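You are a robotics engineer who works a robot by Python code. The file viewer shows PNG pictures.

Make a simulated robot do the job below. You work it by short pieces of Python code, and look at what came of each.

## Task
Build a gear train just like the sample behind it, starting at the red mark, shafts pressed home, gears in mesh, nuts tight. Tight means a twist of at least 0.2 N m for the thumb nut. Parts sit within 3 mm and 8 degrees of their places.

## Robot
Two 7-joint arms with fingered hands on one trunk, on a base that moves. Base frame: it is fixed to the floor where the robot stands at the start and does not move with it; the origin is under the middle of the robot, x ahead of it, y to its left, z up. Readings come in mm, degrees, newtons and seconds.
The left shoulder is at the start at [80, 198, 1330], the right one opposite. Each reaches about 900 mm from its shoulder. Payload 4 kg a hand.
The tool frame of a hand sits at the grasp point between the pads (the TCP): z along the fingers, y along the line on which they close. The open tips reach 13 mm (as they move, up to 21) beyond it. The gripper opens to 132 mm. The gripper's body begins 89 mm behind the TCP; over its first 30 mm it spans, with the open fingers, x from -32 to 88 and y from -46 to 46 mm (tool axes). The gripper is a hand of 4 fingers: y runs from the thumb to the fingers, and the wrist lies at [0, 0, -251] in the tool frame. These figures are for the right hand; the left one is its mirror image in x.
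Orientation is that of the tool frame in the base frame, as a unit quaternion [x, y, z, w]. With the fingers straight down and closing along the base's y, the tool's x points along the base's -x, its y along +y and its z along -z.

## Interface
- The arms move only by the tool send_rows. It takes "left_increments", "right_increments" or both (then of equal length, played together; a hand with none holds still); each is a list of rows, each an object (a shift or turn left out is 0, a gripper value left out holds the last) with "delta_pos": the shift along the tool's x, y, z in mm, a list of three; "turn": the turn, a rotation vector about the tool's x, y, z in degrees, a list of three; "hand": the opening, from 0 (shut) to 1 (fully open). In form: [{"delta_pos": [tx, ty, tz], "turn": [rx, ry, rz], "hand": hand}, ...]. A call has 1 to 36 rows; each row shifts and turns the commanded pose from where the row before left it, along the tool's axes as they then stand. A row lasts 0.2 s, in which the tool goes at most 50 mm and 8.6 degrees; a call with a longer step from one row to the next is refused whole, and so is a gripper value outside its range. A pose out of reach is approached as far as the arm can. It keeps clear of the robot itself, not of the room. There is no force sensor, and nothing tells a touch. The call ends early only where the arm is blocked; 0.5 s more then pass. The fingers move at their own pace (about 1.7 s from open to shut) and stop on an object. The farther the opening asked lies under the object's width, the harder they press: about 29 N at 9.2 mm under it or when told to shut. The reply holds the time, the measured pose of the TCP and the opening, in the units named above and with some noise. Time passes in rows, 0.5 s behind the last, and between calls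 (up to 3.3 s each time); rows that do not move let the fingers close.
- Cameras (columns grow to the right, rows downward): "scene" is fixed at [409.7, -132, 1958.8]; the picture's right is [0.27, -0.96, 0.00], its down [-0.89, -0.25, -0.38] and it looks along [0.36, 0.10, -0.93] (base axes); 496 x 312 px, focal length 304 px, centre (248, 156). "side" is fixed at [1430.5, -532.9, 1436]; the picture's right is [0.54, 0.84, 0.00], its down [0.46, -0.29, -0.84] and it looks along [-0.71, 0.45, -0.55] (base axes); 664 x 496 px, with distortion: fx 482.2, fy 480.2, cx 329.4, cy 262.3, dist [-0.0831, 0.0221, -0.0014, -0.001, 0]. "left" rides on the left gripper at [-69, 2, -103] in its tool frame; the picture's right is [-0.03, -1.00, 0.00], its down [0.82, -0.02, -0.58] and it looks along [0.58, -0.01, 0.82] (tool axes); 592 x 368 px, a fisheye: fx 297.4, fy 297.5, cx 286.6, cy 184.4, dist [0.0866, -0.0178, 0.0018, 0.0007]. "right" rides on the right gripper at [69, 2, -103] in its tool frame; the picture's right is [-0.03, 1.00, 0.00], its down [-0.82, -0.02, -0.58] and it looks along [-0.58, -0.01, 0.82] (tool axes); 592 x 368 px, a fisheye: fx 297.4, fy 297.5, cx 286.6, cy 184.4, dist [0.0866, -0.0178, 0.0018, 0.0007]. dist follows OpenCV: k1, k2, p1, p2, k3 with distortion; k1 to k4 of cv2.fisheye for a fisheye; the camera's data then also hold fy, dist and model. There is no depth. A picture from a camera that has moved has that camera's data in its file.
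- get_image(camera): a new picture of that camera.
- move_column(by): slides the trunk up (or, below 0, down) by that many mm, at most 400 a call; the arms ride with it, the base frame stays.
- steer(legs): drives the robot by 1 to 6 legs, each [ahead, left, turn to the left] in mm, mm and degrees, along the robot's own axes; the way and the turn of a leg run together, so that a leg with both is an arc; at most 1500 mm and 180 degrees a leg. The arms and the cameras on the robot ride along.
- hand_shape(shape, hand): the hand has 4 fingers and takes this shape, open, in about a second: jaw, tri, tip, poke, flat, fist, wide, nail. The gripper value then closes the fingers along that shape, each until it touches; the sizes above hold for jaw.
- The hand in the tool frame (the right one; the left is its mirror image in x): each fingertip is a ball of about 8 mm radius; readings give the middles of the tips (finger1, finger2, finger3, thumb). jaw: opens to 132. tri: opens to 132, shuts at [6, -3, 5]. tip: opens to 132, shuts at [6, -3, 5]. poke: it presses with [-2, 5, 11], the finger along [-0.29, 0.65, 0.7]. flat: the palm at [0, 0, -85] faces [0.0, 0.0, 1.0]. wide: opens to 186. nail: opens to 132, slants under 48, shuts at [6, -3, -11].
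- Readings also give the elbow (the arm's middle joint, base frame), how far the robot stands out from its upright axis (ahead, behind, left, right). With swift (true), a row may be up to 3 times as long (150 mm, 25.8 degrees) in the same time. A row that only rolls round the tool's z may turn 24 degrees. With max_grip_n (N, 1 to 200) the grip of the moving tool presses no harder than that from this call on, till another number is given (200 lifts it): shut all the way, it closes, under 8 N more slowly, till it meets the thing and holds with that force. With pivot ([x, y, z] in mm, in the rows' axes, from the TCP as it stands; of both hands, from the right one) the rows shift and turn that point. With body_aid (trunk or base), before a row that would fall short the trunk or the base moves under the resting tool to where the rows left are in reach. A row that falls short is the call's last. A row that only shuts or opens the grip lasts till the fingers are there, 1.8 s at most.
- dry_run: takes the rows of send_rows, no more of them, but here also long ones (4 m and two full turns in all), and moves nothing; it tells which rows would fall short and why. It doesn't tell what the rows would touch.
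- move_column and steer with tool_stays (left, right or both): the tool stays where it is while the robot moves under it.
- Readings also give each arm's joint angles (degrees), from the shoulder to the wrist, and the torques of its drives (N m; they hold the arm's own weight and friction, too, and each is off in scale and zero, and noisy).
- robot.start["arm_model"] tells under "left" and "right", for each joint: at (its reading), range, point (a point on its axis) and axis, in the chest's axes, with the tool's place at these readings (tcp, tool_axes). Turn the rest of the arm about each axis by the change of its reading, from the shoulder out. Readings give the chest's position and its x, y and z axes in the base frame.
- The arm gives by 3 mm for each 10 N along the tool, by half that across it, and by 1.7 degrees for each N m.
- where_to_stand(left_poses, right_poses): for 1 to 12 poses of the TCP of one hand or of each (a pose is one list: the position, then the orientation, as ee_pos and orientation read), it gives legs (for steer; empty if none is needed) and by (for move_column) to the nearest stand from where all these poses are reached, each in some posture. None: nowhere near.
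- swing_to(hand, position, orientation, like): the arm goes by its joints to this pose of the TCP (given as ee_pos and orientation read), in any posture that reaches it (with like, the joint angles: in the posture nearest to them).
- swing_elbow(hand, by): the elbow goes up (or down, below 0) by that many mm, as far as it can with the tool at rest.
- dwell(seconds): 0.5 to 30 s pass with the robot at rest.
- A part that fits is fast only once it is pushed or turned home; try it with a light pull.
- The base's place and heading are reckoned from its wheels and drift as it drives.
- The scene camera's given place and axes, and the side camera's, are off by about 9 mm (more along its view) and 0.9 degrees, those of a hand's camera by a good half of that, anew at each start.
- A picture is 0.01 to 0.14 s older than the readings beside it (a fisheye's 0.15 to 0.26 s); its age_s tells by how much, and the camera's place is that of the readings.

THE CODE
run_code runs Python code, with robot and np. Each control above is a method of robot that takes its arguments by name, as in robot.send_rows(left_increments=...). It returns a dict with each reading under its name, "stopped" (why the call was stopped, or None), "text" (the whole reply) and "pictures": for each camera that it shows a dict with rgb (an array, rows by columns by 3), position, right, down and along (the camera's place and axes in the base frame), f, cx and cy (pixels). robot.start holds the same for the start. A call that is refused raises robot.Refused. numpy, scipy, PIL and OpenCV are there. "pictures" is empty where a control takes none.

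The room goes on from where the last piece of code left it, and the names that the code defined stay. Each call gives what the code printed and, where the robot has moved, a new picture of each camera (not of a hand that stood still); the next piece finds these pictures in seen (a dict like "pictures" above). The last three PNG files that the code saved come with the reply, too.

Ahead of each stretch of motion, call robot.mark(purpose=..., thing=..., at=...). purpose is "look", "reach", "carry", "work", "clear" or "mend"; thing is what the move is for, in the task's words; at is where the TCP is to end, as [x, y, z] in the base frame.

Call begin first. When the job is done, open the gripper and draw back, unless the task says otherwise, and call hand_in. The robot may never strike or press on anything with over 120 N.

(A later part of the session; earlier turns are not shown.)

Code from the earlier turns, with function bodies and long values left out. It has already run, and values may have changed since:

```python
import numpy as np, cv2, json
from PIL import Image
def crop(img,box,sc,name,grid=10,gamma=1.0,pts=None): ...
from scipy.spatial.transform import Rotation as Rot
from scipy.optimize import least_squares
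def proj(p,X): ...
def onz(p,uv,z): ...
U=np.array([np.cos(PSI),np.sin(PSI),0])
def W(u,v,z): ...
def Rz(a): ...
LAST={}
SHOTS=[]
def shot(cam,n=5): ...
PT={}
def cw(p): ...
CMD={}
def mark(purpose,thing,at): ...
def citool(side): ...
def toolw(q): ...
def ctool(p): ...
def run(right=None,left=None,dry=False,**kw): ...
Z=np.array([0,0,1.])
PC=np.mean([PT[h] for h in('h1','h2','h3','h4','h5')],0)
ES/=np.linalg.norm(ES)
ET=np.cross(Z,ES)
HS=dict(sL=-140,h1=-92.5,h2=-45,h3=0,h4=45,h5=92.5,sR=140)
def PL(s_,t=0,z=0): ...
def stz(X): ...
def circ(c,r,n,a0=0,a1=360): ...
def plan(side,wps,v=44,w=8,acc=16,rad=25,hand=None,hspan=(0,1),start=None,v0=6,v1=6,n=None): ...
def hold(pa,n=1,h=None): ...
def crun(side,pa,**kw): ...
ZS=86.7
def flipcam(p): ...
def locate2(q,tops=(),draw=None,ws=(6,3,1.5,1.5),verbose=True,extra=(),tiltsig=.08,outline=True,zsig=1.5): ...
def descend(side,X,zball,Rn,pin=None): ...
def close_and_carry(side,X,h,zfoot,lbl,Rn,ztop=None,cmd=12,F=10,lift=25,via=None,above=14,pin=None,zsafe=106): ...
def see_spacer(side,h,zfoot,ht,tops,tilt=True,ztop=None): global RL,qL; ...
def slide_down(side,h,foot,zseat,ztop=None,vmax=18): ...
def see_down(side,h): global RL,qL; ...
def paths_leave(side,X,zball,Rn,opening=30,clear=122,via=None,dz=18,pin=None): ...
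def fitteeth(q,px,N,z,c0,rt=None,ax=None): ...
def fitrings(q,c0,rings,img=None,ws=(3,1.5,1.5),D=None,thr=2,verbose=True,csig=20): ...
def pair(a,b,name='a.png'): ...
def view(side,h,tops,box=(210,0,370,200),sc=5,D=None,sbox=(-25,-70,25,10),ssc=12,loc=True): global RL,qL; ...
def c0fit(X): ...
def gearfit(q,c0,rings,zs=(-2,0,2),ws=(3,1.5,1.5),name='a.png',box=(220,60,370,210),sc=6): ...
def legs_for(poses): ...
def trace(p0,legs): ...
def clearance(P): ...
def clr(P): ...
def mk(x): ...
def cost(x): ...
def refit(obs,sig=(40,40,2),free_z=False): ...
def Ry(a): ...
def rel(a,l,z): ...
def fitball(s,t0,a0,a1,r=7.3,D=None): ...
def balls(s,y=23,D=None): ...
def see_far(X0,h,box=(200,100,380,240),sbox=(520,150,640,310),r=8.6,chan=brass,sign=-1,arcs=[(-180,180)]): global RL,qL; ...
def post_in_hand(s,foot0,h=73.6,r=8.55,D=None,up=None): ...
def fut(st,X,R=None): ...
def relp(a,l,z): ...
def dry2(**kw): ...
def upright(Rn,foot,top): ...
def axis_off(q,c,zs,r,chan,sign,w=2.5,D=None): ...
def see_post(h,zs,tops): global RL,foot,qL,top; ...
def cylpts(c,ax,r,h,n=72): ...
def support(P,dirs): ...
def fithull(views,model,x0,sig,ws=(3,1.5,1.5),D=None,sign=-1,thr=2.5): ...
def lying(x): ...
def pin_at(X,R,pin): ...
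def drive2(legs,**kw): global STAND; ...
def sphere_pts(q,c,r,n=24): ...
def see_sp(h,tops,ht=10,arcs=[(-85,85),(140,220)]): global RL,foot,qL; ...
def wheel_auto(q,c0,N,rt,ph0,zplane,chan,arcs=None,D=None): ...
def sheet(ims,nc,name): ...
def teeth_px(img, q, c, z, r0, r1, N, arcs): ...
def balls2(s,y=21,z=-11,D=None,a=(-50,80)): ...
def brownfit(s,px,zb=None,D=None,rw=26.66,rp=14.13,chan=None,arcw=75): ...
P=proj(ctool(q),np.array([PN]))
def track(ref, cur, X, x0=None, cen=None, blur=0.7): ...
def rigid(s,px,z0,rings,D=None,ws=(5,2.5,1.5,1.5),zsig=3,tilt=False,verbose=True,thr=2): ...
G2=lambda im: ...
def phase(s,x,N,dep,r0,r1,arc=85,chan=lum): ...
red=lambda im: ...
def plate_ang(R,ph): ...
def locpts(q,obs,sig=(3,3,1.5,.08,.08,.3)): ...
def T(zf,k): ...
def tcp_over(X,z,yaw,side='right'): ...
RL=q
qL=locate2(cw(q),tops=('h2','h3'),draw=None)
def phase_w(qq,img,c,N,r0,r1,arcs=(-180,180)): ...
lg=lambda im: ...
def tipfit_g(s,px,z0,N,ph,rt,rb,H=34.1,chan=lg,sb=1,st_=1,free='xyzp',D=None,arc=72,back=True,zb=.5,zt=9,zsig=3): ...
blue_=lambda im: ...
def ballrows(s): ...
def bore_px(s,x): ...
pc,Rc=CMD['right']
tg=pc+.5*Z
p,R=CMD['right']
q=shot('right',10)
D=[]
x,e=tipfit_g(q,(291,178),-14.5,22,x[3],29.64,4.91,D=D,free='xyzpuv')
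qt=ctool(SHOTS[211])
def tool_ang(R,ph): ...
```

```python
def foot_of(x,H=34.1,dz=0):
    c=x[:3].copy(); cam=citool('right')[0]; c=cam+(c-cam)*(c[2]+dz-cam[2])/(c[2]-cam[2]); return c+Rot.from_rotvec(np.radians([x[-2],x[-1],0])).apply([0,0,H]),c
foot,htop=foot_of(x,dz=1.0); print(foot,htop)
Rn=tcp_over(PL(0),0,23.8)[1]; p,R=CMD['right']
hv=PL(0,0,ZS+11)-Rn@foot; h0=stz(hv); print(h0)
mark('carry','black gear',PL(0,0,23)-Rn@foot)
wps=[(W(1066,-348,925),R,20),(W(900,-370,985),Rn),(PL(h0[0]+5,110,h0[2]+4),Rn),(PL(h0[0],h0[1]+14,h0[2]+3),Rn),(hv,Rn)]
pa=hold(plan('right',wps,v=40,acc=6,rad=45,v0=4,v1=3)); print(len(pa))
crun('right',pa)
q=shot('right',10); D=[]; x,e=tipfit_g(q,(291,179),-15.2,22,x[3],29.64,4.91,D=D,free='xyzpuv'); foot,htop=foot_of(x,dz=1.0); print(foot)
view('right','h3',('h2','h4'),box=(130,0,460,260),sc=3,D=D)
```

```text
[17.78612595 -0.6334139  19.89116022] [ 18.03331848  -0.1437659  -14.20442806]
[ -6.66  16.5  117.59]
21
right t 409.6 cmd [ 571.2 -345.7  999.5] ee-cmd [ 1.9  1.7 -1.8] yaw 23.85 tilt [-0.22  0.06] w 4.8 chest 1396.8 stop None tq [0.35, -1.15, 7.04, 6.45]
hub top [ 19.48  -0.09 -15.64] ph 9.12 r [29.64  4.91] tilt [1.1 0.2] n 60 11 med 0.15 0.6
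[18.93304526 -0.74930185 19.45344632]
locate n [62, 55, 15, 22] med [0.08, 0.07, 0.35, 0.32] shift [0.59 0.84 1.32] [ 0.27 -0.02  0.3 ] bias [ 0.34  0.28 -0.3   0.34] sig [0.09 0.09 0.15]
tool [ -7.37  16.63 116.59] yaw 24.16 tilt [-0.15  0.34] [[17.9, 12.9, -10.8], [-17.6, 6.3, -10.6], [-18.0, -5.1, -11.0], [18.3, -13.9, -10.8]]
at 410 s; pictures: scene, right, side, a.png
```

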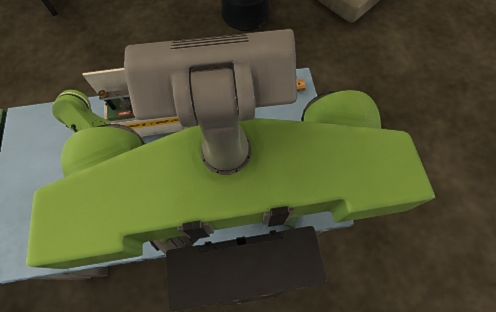

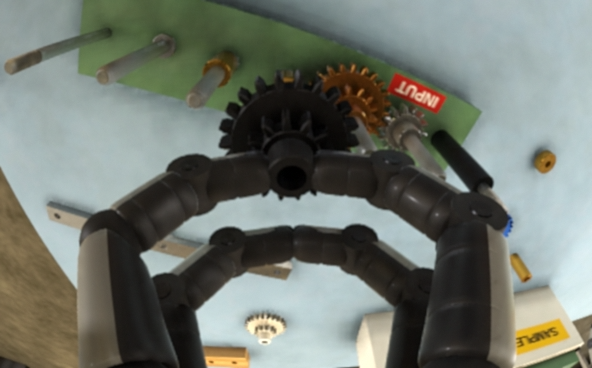

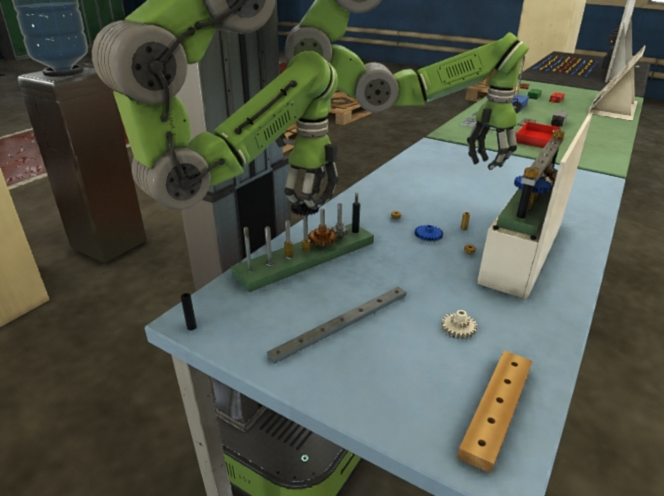

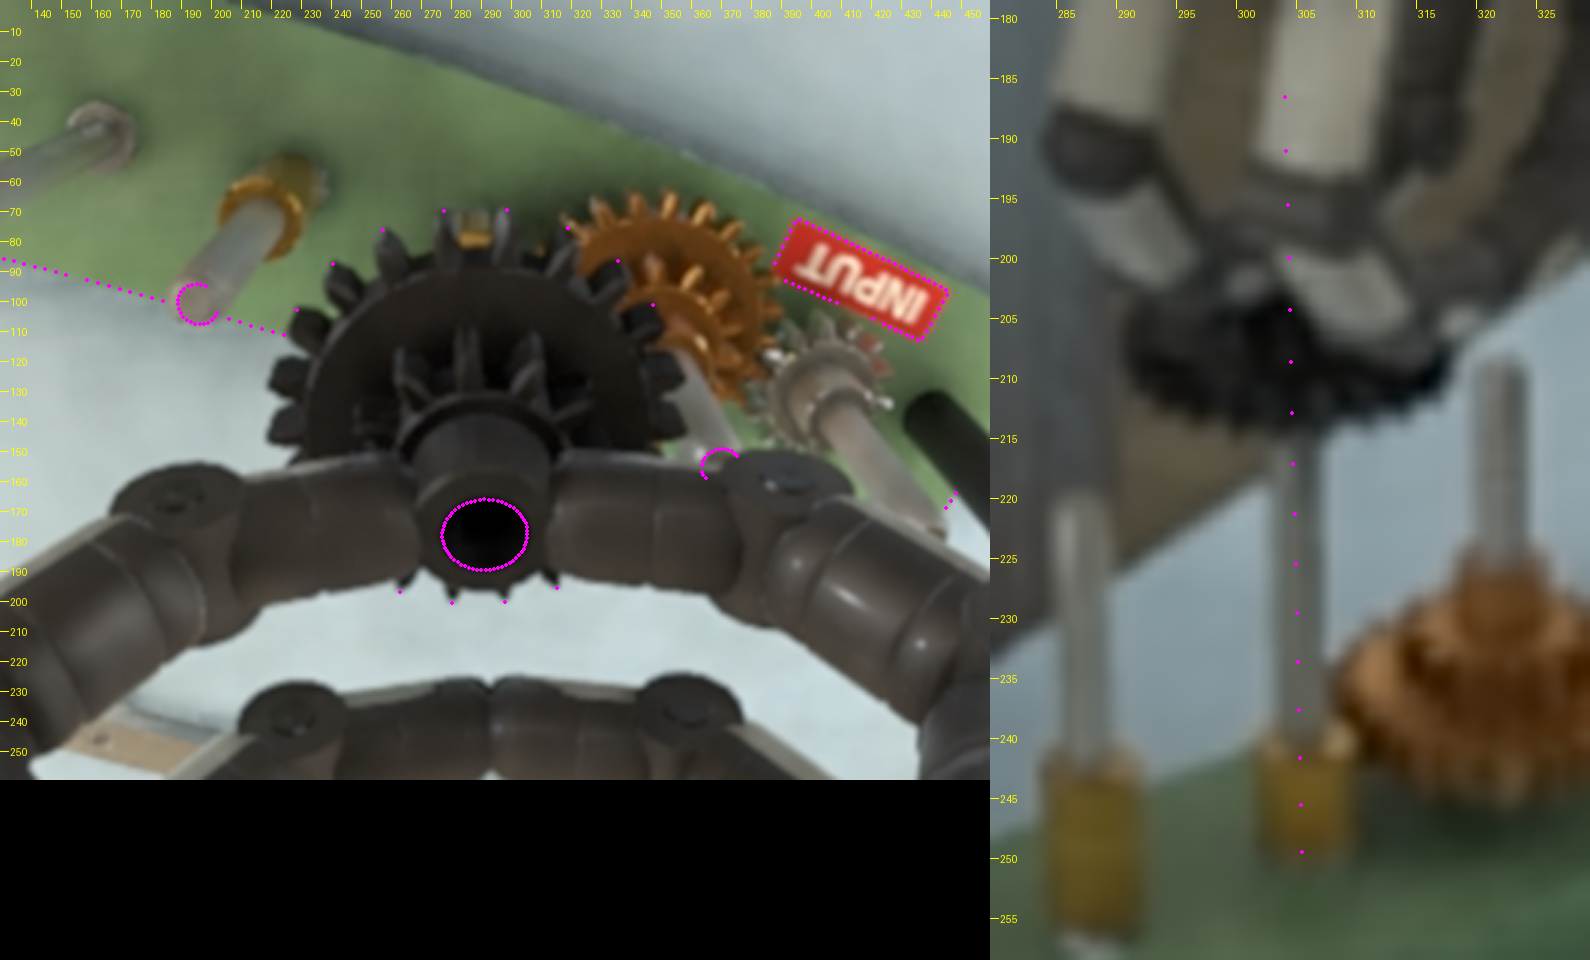

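```python
def tops_sheet(qq,img,items,name='a.png',sc=12,hw=16,gamma=.8):
    ims=[]
    for h,z in items:
        c=proj(qq,PL(HS[h],0,z))[0]; x0,y0=int(round(c[0]))-hw,int(round(c[1]))-hw; print(h,c.round(1))
        im=Image.new('RGB',(2*hw*sc,2*hw*sc)); im.paste(crop(img,(x0,y0,x0+2*hw,y0+2*hw),sc,None,grid=5,gamma=gamma,pts=list(proj(qq,circ(PL(HS[h],0,z),3.0,12)[0]))+[c]),(0,0)); ims.append(im)
    sheet(ims,min(4,len(ims)),name)
tops_sheet(qL,RL['f32'],[('sR',100),('h5',ZS),('h4',ZS),('h1',ZS)])
p,R=toolw(qL); ft=np.array([18.45,-.65,19.9]); print('foot',stz(p+R@ft).round(2))
```

```text
sR [10.3 66.9]
h5 [103.7  77. ]
h4 [195.6 101. ]
h1 [439.5 179.5]
foot [-0.44 -0.54 96.74]
at 410 s; pictures: a.png
```

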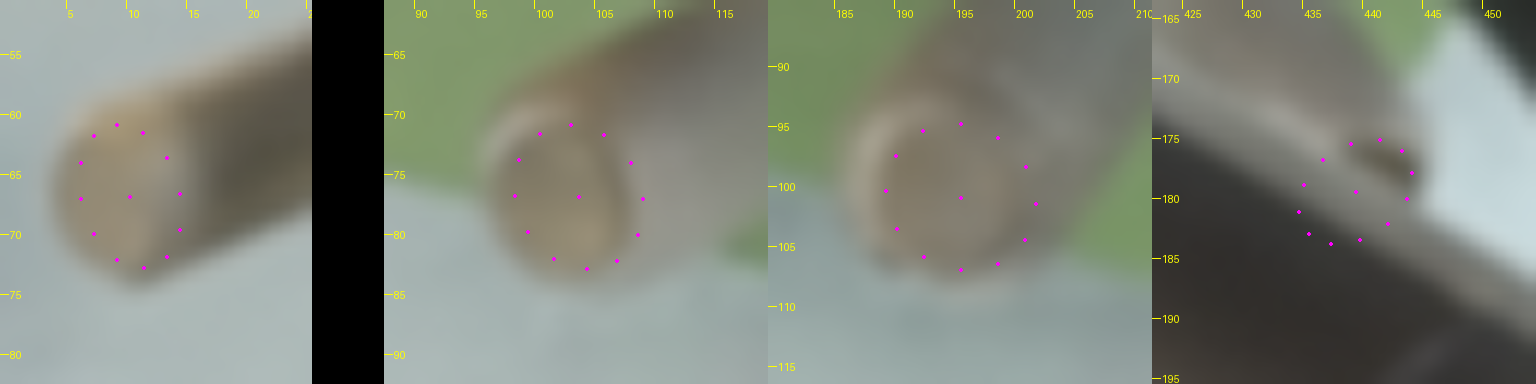

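```python
qL=locpts(qL,[(PL(45,0,ZS),(194.2,101.6),.3),(PL(92.5,0,ZS),(102.2,77.8),.4),(PL(140,0,100),(9,66.7),1.2),(PL(-92.5,0,ZS),(439.6,179.8),.6)],sig=(3,3,1.5,.08,.08,.15))
p,R=toolw(qL); ef=stz(p+R@ft); print('foot',ef.round(2))
pc,Rc=CMD['right']
def thread(side,ef,zs=(6,2.5,0,-2.5,-6,-11),ztop=None):
    ztop=ZS if ztop is None else ztop; pc,Rc=CMD[side]; assert abs(ef[0])<3 and abs(ef[1])<3 and 4<ef[2]-ztop<18,ef
    return run(**{side:[(pc-ef[0]*ES-ef[1]*ET+(ztop+zf-ef[2])*Z,Rc,None) for zf in zs if ztop+zf<ef[2]-1]})
thread('right',ef)
see_down('right','h3')
```

```text
shift [-0.4  -0.12 -0.68] [ 0.    0.   -0.07] res [[0.0, -0.0], [0.0, -0.2], [-0.2, 1.1], [-0.2, 0.2]]
foot [-0.87 -0.67 96.06]
right t 411.2 cmd [ 571.5 -346.7  979.1] ee-cmd [ 0.3  0.  -2.1] yaw 23.85 tilt [-0.22  0.06] w 4.8 chest 1396.8 stop None tq [0.23, -1.59, 6.87, 6.12]
[[17.9, 12.9, -10.8], [-17.6, 6.3, -10.6], [-18.0, -5.1, -11.0], [18.3, -13.9, -10.8]]
at 411 s; pictures: scene, right, side, a.png
```

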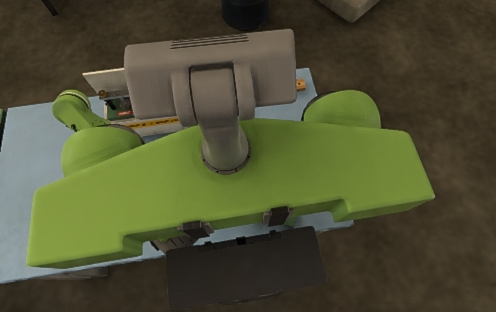

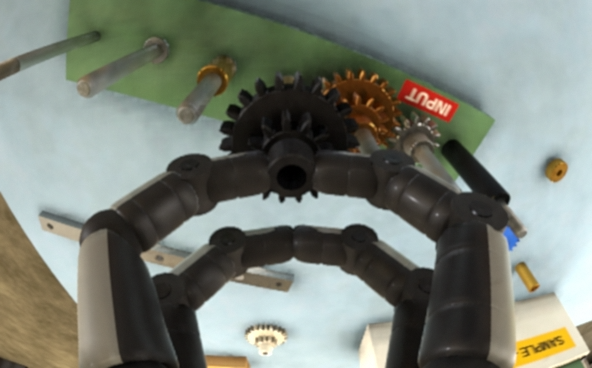

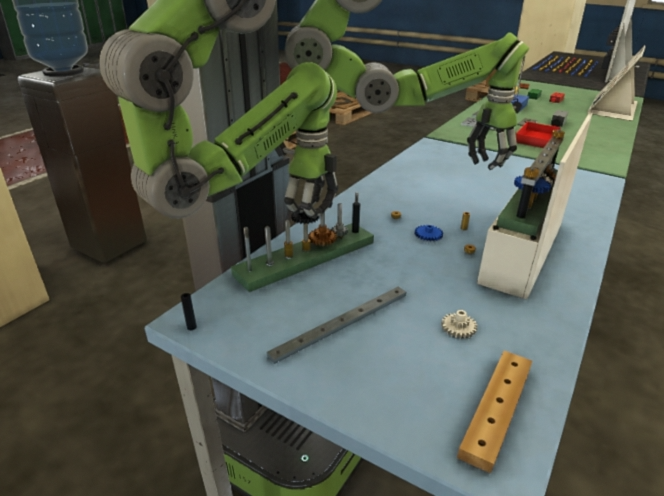

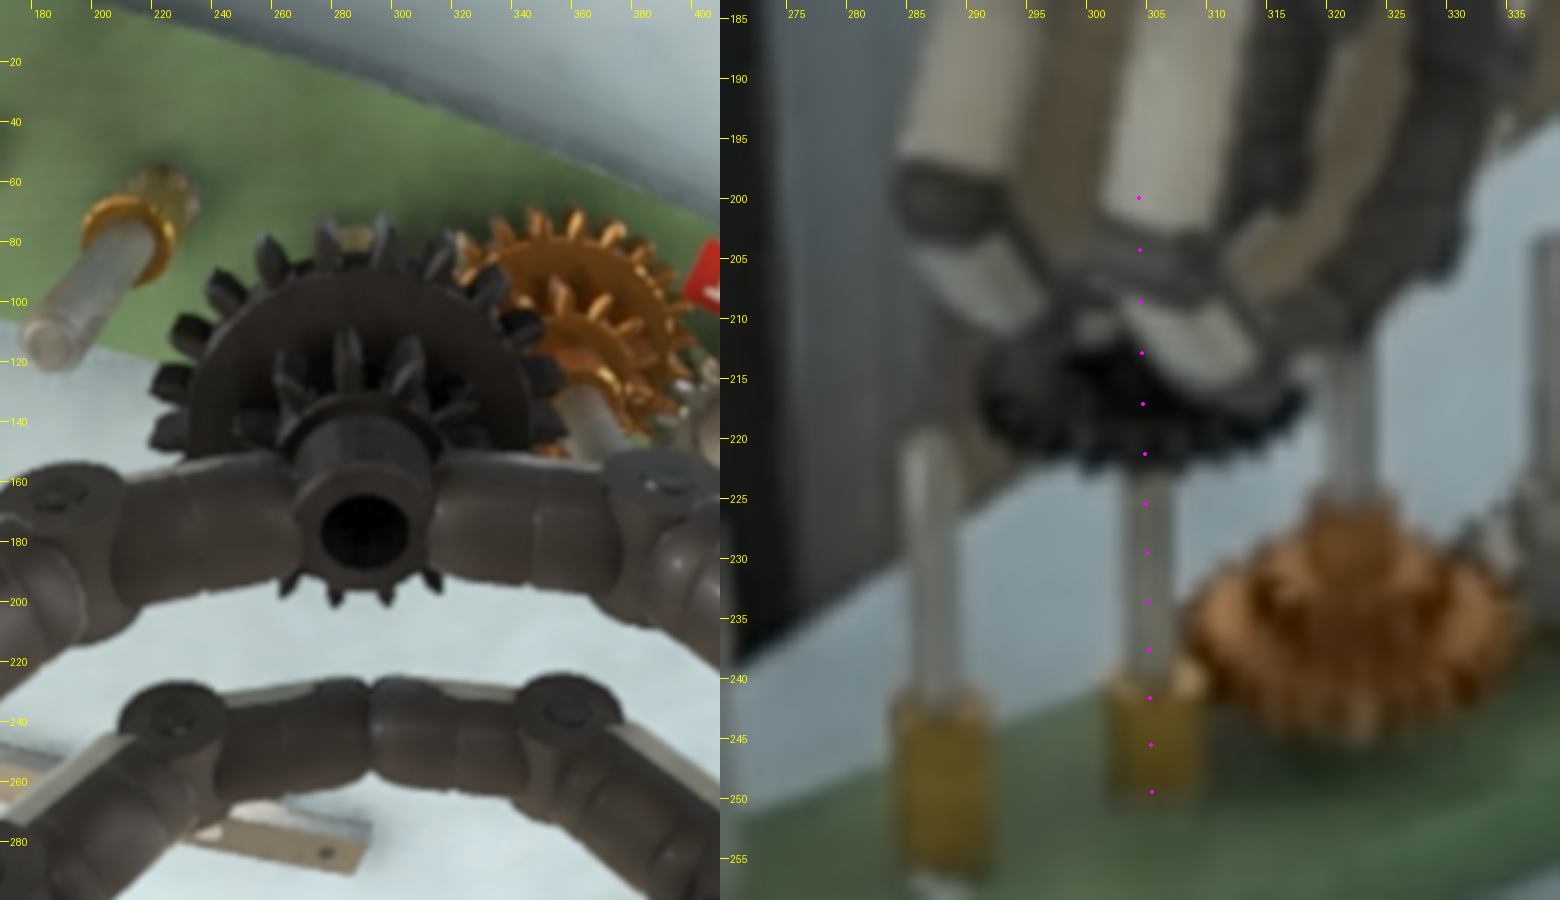

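```python
def slide(side,zf,zmesh,zend):
    pc,Rc=CMD[side]; pa=plan(side,[(pc-(zf-zmesh-2)*Z,Rc,11),(pc-(zf-zend)*Z,Rc,3.5)],v0=5,v1=3,rad=1); return crun(side,pa)
slide('right',ZS-11,33.5,25)
see_down('right','h3'); Image.fromarray(RL['rgb']).resize((1184,736),Image.BICUBIC).save('b.png')
```

```text
right t 413.0 cmd [ 571.5 -346.7  928.4] ee-cmd [ 0.3  0.6 -0.8] yaw 23.85 tilt [-0.33  0.09] w 4.7 chest 1393.4 stop None tq [0.4, -0.52, 5.91, 6.05]
[[17.9, 12.9, -10.8], [-17.6, 6.3, -10.6], [-18.0, -5.1, -11.0], [18.3, -13.9, -10.8]]
at 413 s; pictures: scene, right, side, a.png, b.png
```

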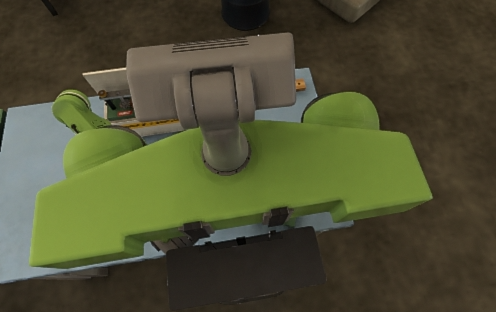

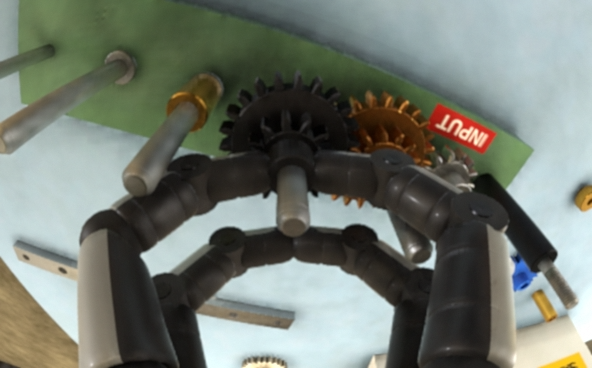

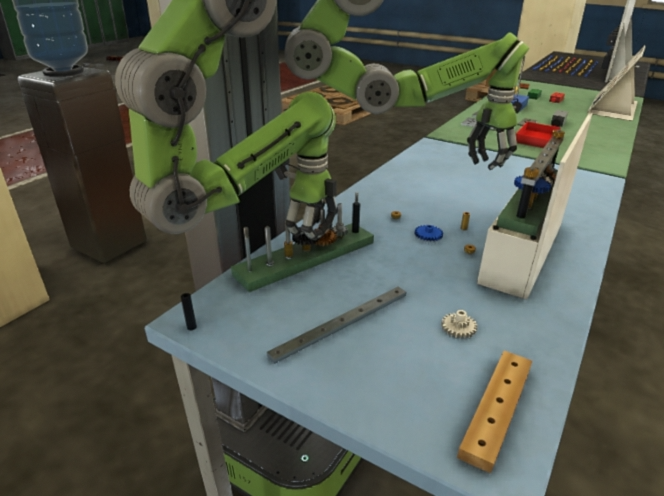

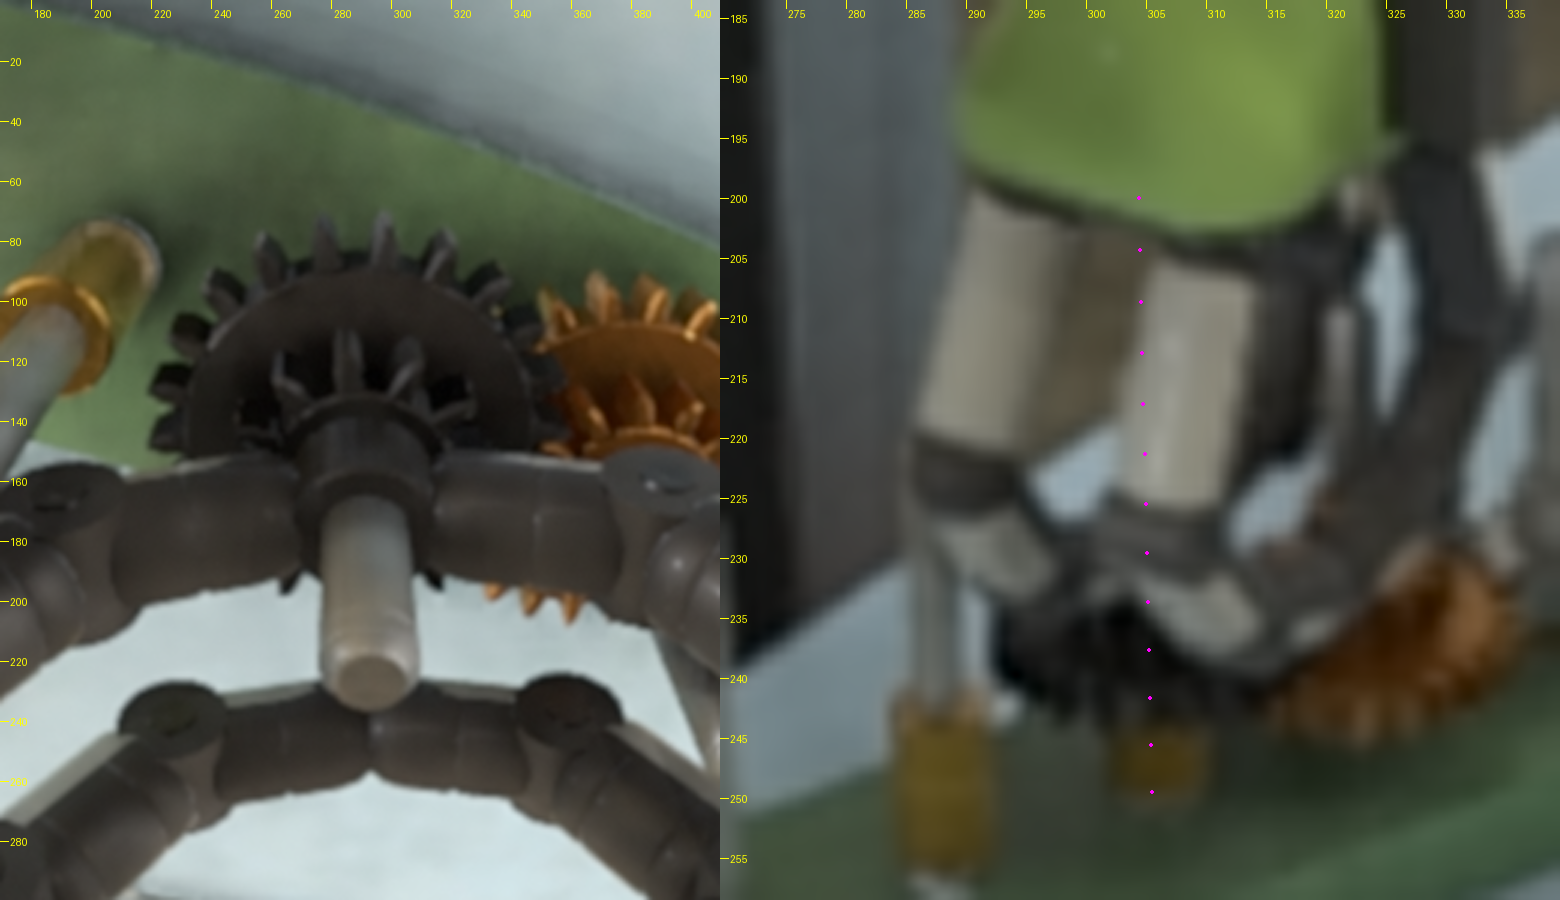

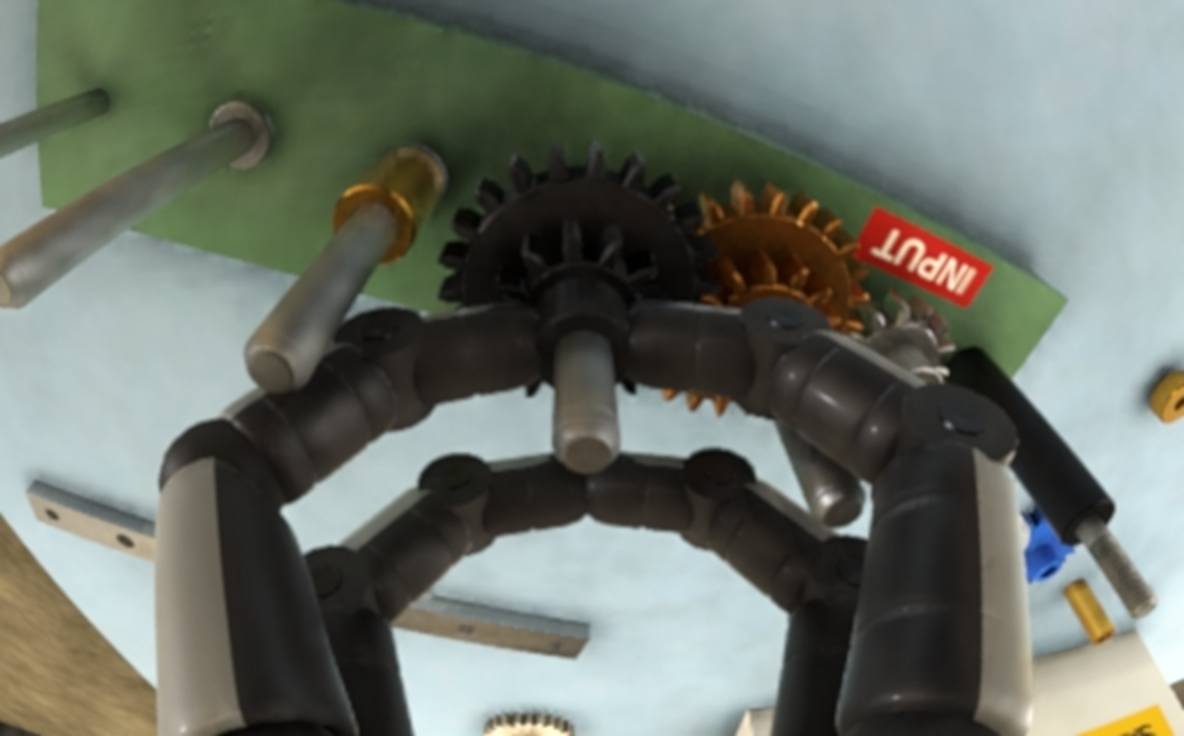

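```python
def let_go(side,lbl,z=102,opening=25):
    p,R=CMD[side]; up=np.r_[p[:2],PC[2]+z]; mark('clear',lbl,up)
    return crun(side,[(p,R,opening/132)]+plan(side,[(up,R)],v=22,v0=6,v1=8))
let_go('right','black gear')
q=shot('right',12); RL=q; D=[]; qL=locate2(cw(q),tops=('h3','h4','h5'),draw=D); pt,Rt=toolw(qL); print(stz(pt))
crop(q['f32'],(200,30,440,170),6,'a.png',gamma=.5,pts=list(proj(qL,circ(PL(0,0,33),24.4,40)[0]))+list(proj(qL,circ(PL(0,0,44.3),11.9,24)[0])))
S=shot('side',10); c=proj(cw(S),PL(0))[0]; crop(S['f32'],(c[0]-40,c[1]-50,c[0]+45,c[1]+15),12,'b.png',grid=5,gamma=.6,pts=proj(cw(S),np.array([PL(0,0,z) for z in (23,33,44.3,57.1,86.7)])))
```

```text
right t 415.5 cmd [ 571.5 -346.7  983.9] ee-cmd [ 1.4  2.8 -2. ] yaw 23.85 tilt [-0.22  0.06] w 25.1 chest 1393.3 stop None tq [0.71, -0.51, 6.53, 5.97]
locate n [70, 52, 28, 25, 28] med [0.11, 0.06, 0.09, 0.27, 0.26] shift [ 0.09 -0.19 -0.61] [0.23 0.16 0.21] bias [-0.16  0.2   0.02 -0.2   0.14] sig [0.06 0.03 0.09]
[ -7.73  16.89 101.02]
at 416 s; pictures: scene, right, side, a.png, b.png
```

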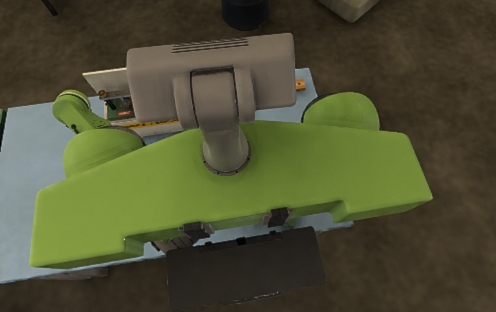

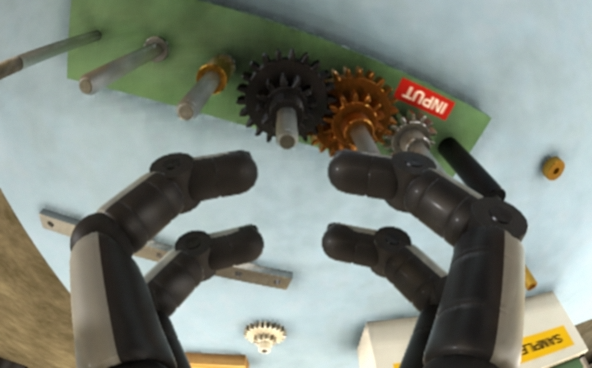

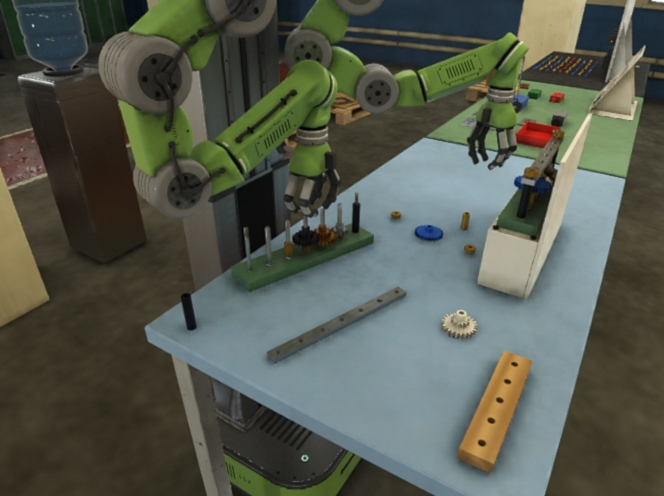

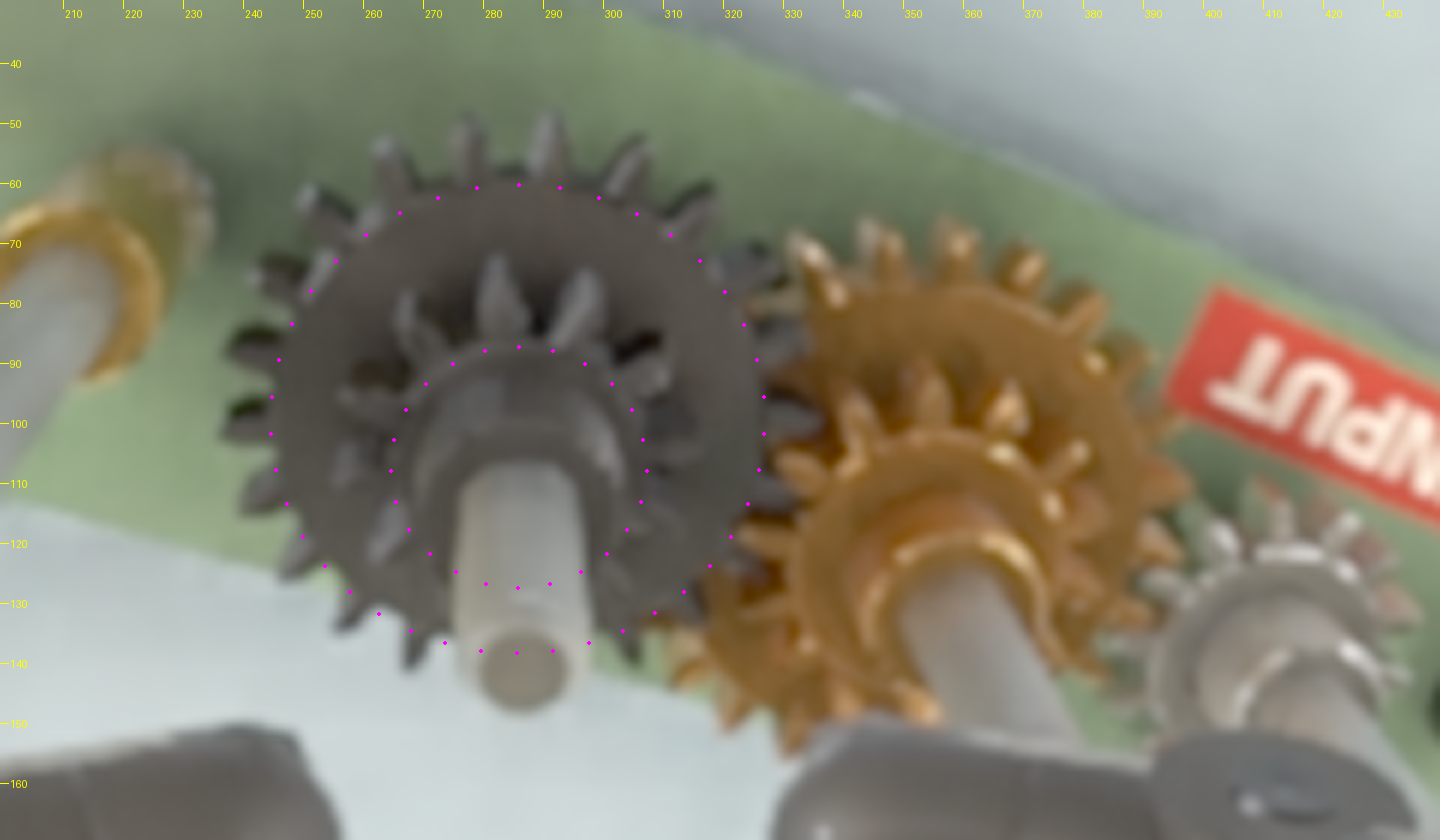

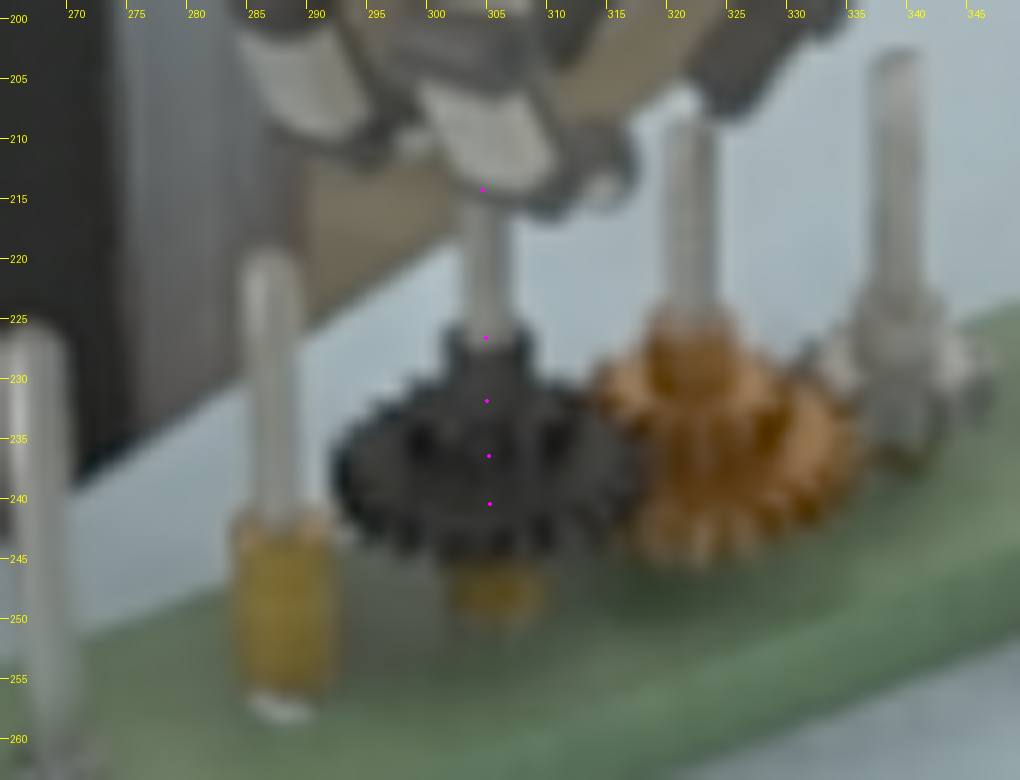

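```python
print('black pinion',[phase_w(qL,lg(q['f32']),PL(0,0,z),12,13,16.5,(-140,10)) for z in (42,43.5)])
X_=onz(qL,np.array([(282.3,76.5),(296.8,78.5),(267,82),(308,91),(257,95.5)]),PC[2]+43.3); print([round(float(np.degrees(np.arctan2(*(stz(v)[1::-1])))),1) for v in X_])
hv,Rb=tcp_over(PT['white'],906,27.8); p,R=CMD['right']
mark('reach','white gear',hv-27*Z)
wps=[(p+PL(0,70,4)-PL(0,0,0),R),(hv+30*Z-30*U,Rb),(hv,Rb)]
pa=hold(plan('right',wps,v=46,acc=14,rad=50,v0=10,v1=5)); print(len(pa))
crun('right',pa)
q=shot('right',10); crop(q['f32'],(210,40,370,200),7,'a.png',gamma=1.6)
```

```text
black pinion [-4.14, -4.14]
[-64.9, -90.6, -36.3, -122.8, -5.1]
12
right t 418.3 cmd [ 939.6 -393.8  906. ] ee-cmd [ 2.8  1.7 -2.3] yaw 27.85 tilt [-0.03 -0.11] w 25.1 chest 1394.5 stop None tq [-0.07, 10.71, 11.99, 6.4]
at 418 s; pictures: scene, right, side, a.png
```

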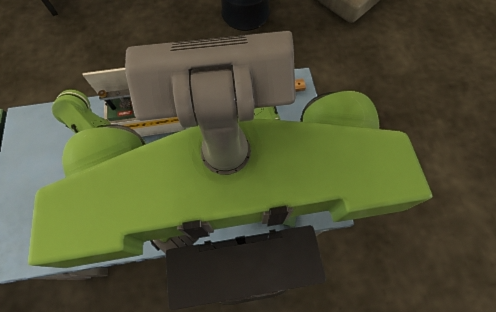

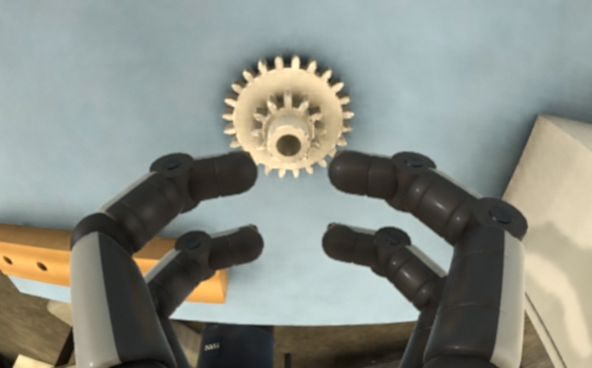

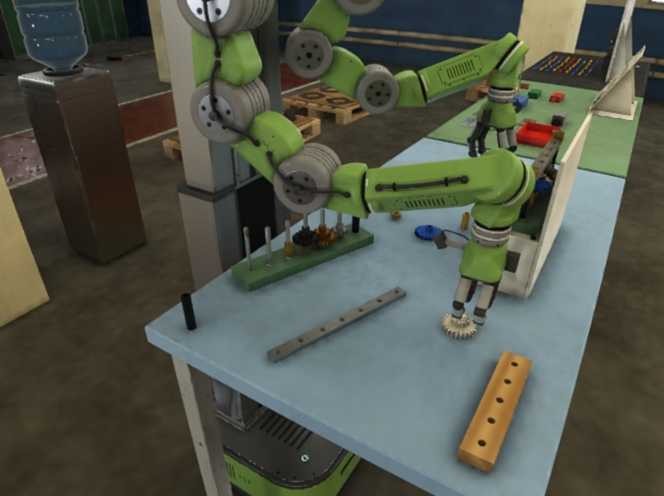

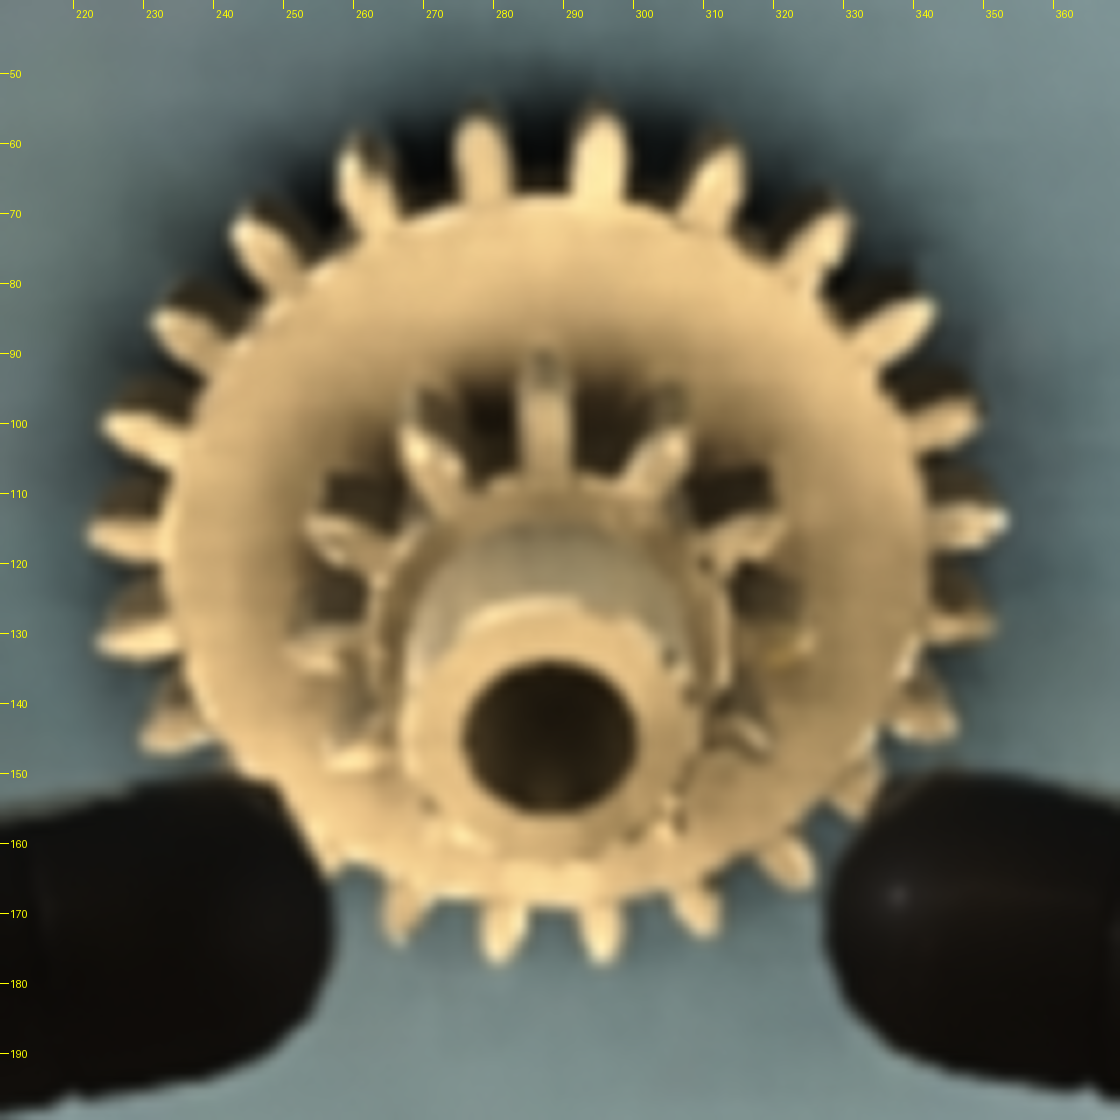

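```python
redc=lambda im:im[:,:,0]
D=[]; xw,e=tipfit_g(q,(288.2,145),12.8,24,7.5,32.3,5.2,chan=redc,st_=-1,zb=9,zt=9,free='xyptb',D=D,arc=115)
# depth from the disc rim, as for the brown gear
def rim_rings(ph,N,r,dep,amax=110,back=True):
    g=[(ph+180/N+k*360/N+180)%360-180 for k in range(N)]
    return (r,dep,[(a-1.8,a+1.8) for a in g if abs(a)<amax or (back and abs(a)>150)],-1,redc)
for r_ in (26.9,27.2):
    xx,e=rigid(q,(288.2,145),12.8,[(xw[5],0,[(-180,180)],1,redc),rim_rings(xw[3],24,r_,24.5)],D=D if r_==26.9 else None)
print(toolw(cw(q))[0][2])
crop(q['f32'],(210,40,370,200),6,'a.png',gamma=1.6,pts=D)
pc,Rc=CMD['right']; print('tooth at',(plate_ang(Rc,xw[3])+7.5)%15-7.5)
```

```text
hub top [17.62 -0.93 12.8 ] ph 8.09 r [33.28  5.27] tilt [0. 0.] n 60 20 med 0.08 0.14
hub top in tool [19.52 -0.98  9.14] tilt [-0. -0.] n [90, 57] med [0.37, 0.19]
hub top in tool [18.87 -0.95 10.44] tilt [0. 0.] n [90, 57] med [0.26, 0.19]
904.6661986577881
tooth at 0.846988213892061
at 418 s; pictures: a.png
```

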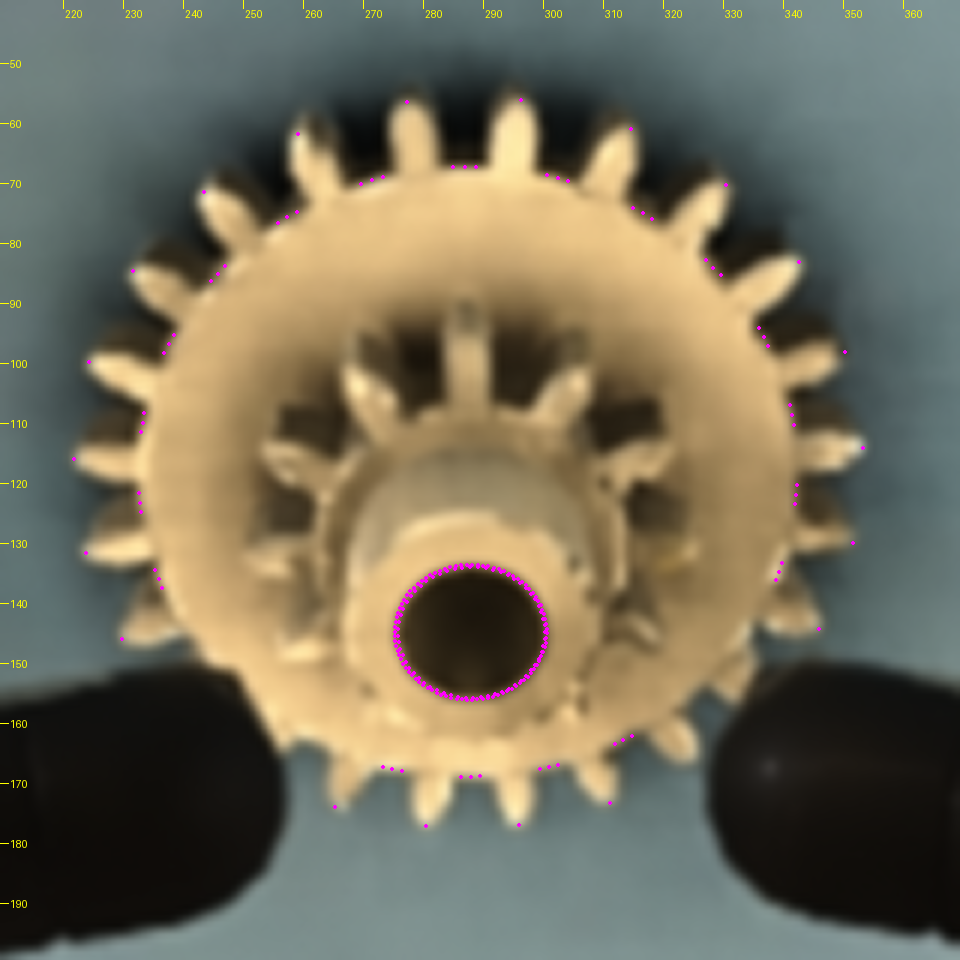

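```python
xw,e=tipfit_g(q,(288.2,145),12.2,24,8.1,33.1,5.25,chan=redc,st_=-1,zb=9,zt=9,free='xyptb',arc=115)
pc,Rc=CMD['right']; Rb2=Rz(-8.7)@Rc; X=pc+Rc@xw[:3]; tg=X-Rb2@np.array([18.3,-.3,-14.0])
mark('reach','white gear',tg)
crun('right',hold(plan('right',[(tg+9*Z,Rb2),(tg,Rb2)],v=8,v0=5,v1=2.5,rad=3),2))
q=shot('right',10); D=[]; print(LAST['right_fingertips']); x,e=tipfit_g(q,(290,177),-14,24,xw[3]-8.7,xw[4],xw[5],chan=redc,st_=-1,zb=9,zt=9,D=D,arc=85); bore_px(q,x)
crop(q['f32'],(200,50,380,230),5,'a.png',gamma=1.2,pts=D+list(P))
```

```text
hub top [17.92 -0.93 12.2 ] ph 8.08 r [33.12  5.24] tilt [0. 0.] n 60 20 med 0.07 0.12
right t 419.7 cmd [ 940.  -397.2  879.8] ee-cmd [ 1.8  1.5 -1.9] yaw 19.26 tilt [-0.18  0.18] w 25.2 chest 1394.5 stop None tq [0.46, 10.74, 11.45, 6.18]
[[17.9, 21.0, -11.4], [-17.9, 19.5, -10.5], [-18.0, -20.8, -10.4], [19.0, -19.5, -10.9]]
hub top [ 18.29  -1.27 -13.9 ] ph -0.54 r [33.12  5.24] tilt [0. 0.] n 60 14 med 0.06 0.25
bore px [287.79 178.23]
at 420 s; pictures: scene, right, side, a.png
```

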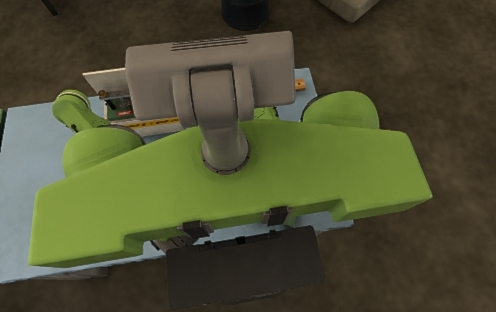

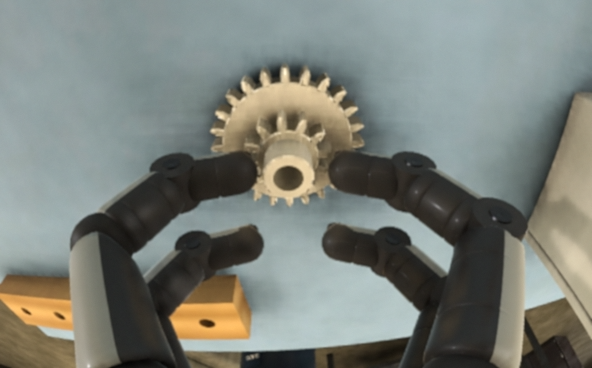

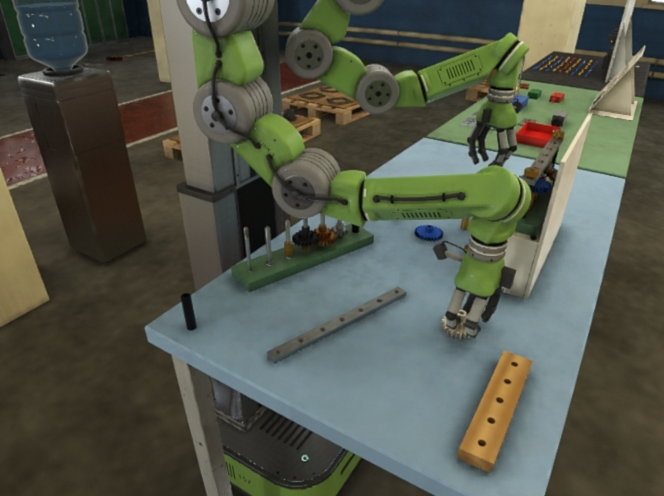

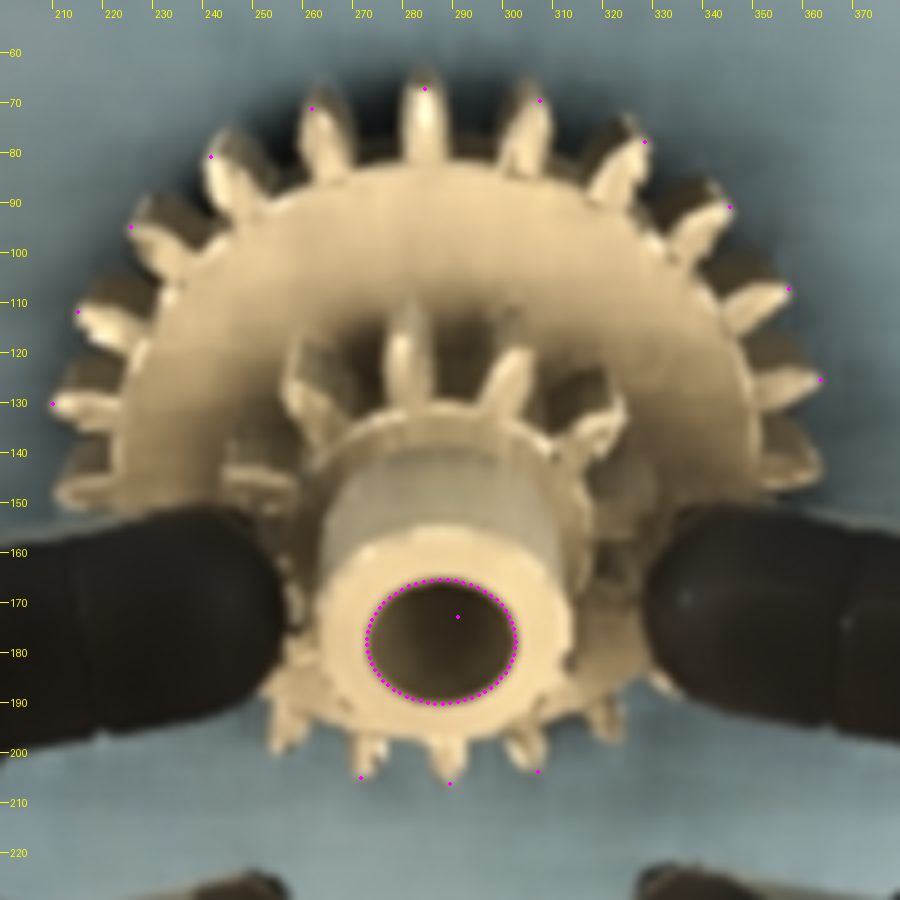

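```python
pc,Rc=CMD['right']; tg=pc+Rc@np.array([0,-.7,.5])
run(right=[(tg,Rc,None),(tg,Rc,0.),(tg,Rc,None),(tg,Rc,None)],max_grip_n=5)
q=shot('right',10); D=[]; print(LAST['right_fingertips']); x,e=tipfit_g(q,(290,179),-14.4,24,x[3],xw[4],xw[5],chan=redc,st_=-1,zb=9,zt=9,D=D,arc=85); bore_px(q,x)
crop(q['f32'],(200,50,380,230),5,'a.png',gamma=.9,pts=D+list(P))
```

```text
right t 421.2 cmd [ 939.9 -397.8  879.3] ee-cmd [ 1.7  2.  -1.8] yaw 19.26 tilt [-0.18  0.18] w 12.9 chest 1394.5 stop None tq [0.83, 10.65, 11.43, 6.02]
[[18.3, 20.0, -10.6], [-17.5, 6.8, -11.4], [-17.6, -6.9, -10.8], [18.9, -18.0, -10.8]]
hub top [ 17.87  -1.74 -14.27] ph -1.69 r [33.12  5.24] tilt [0. 0.] n 60 14 med 0.07 0.21
bore px [286.51 179.84]
at 421 s; pictures: scene, right, side, a.png
```

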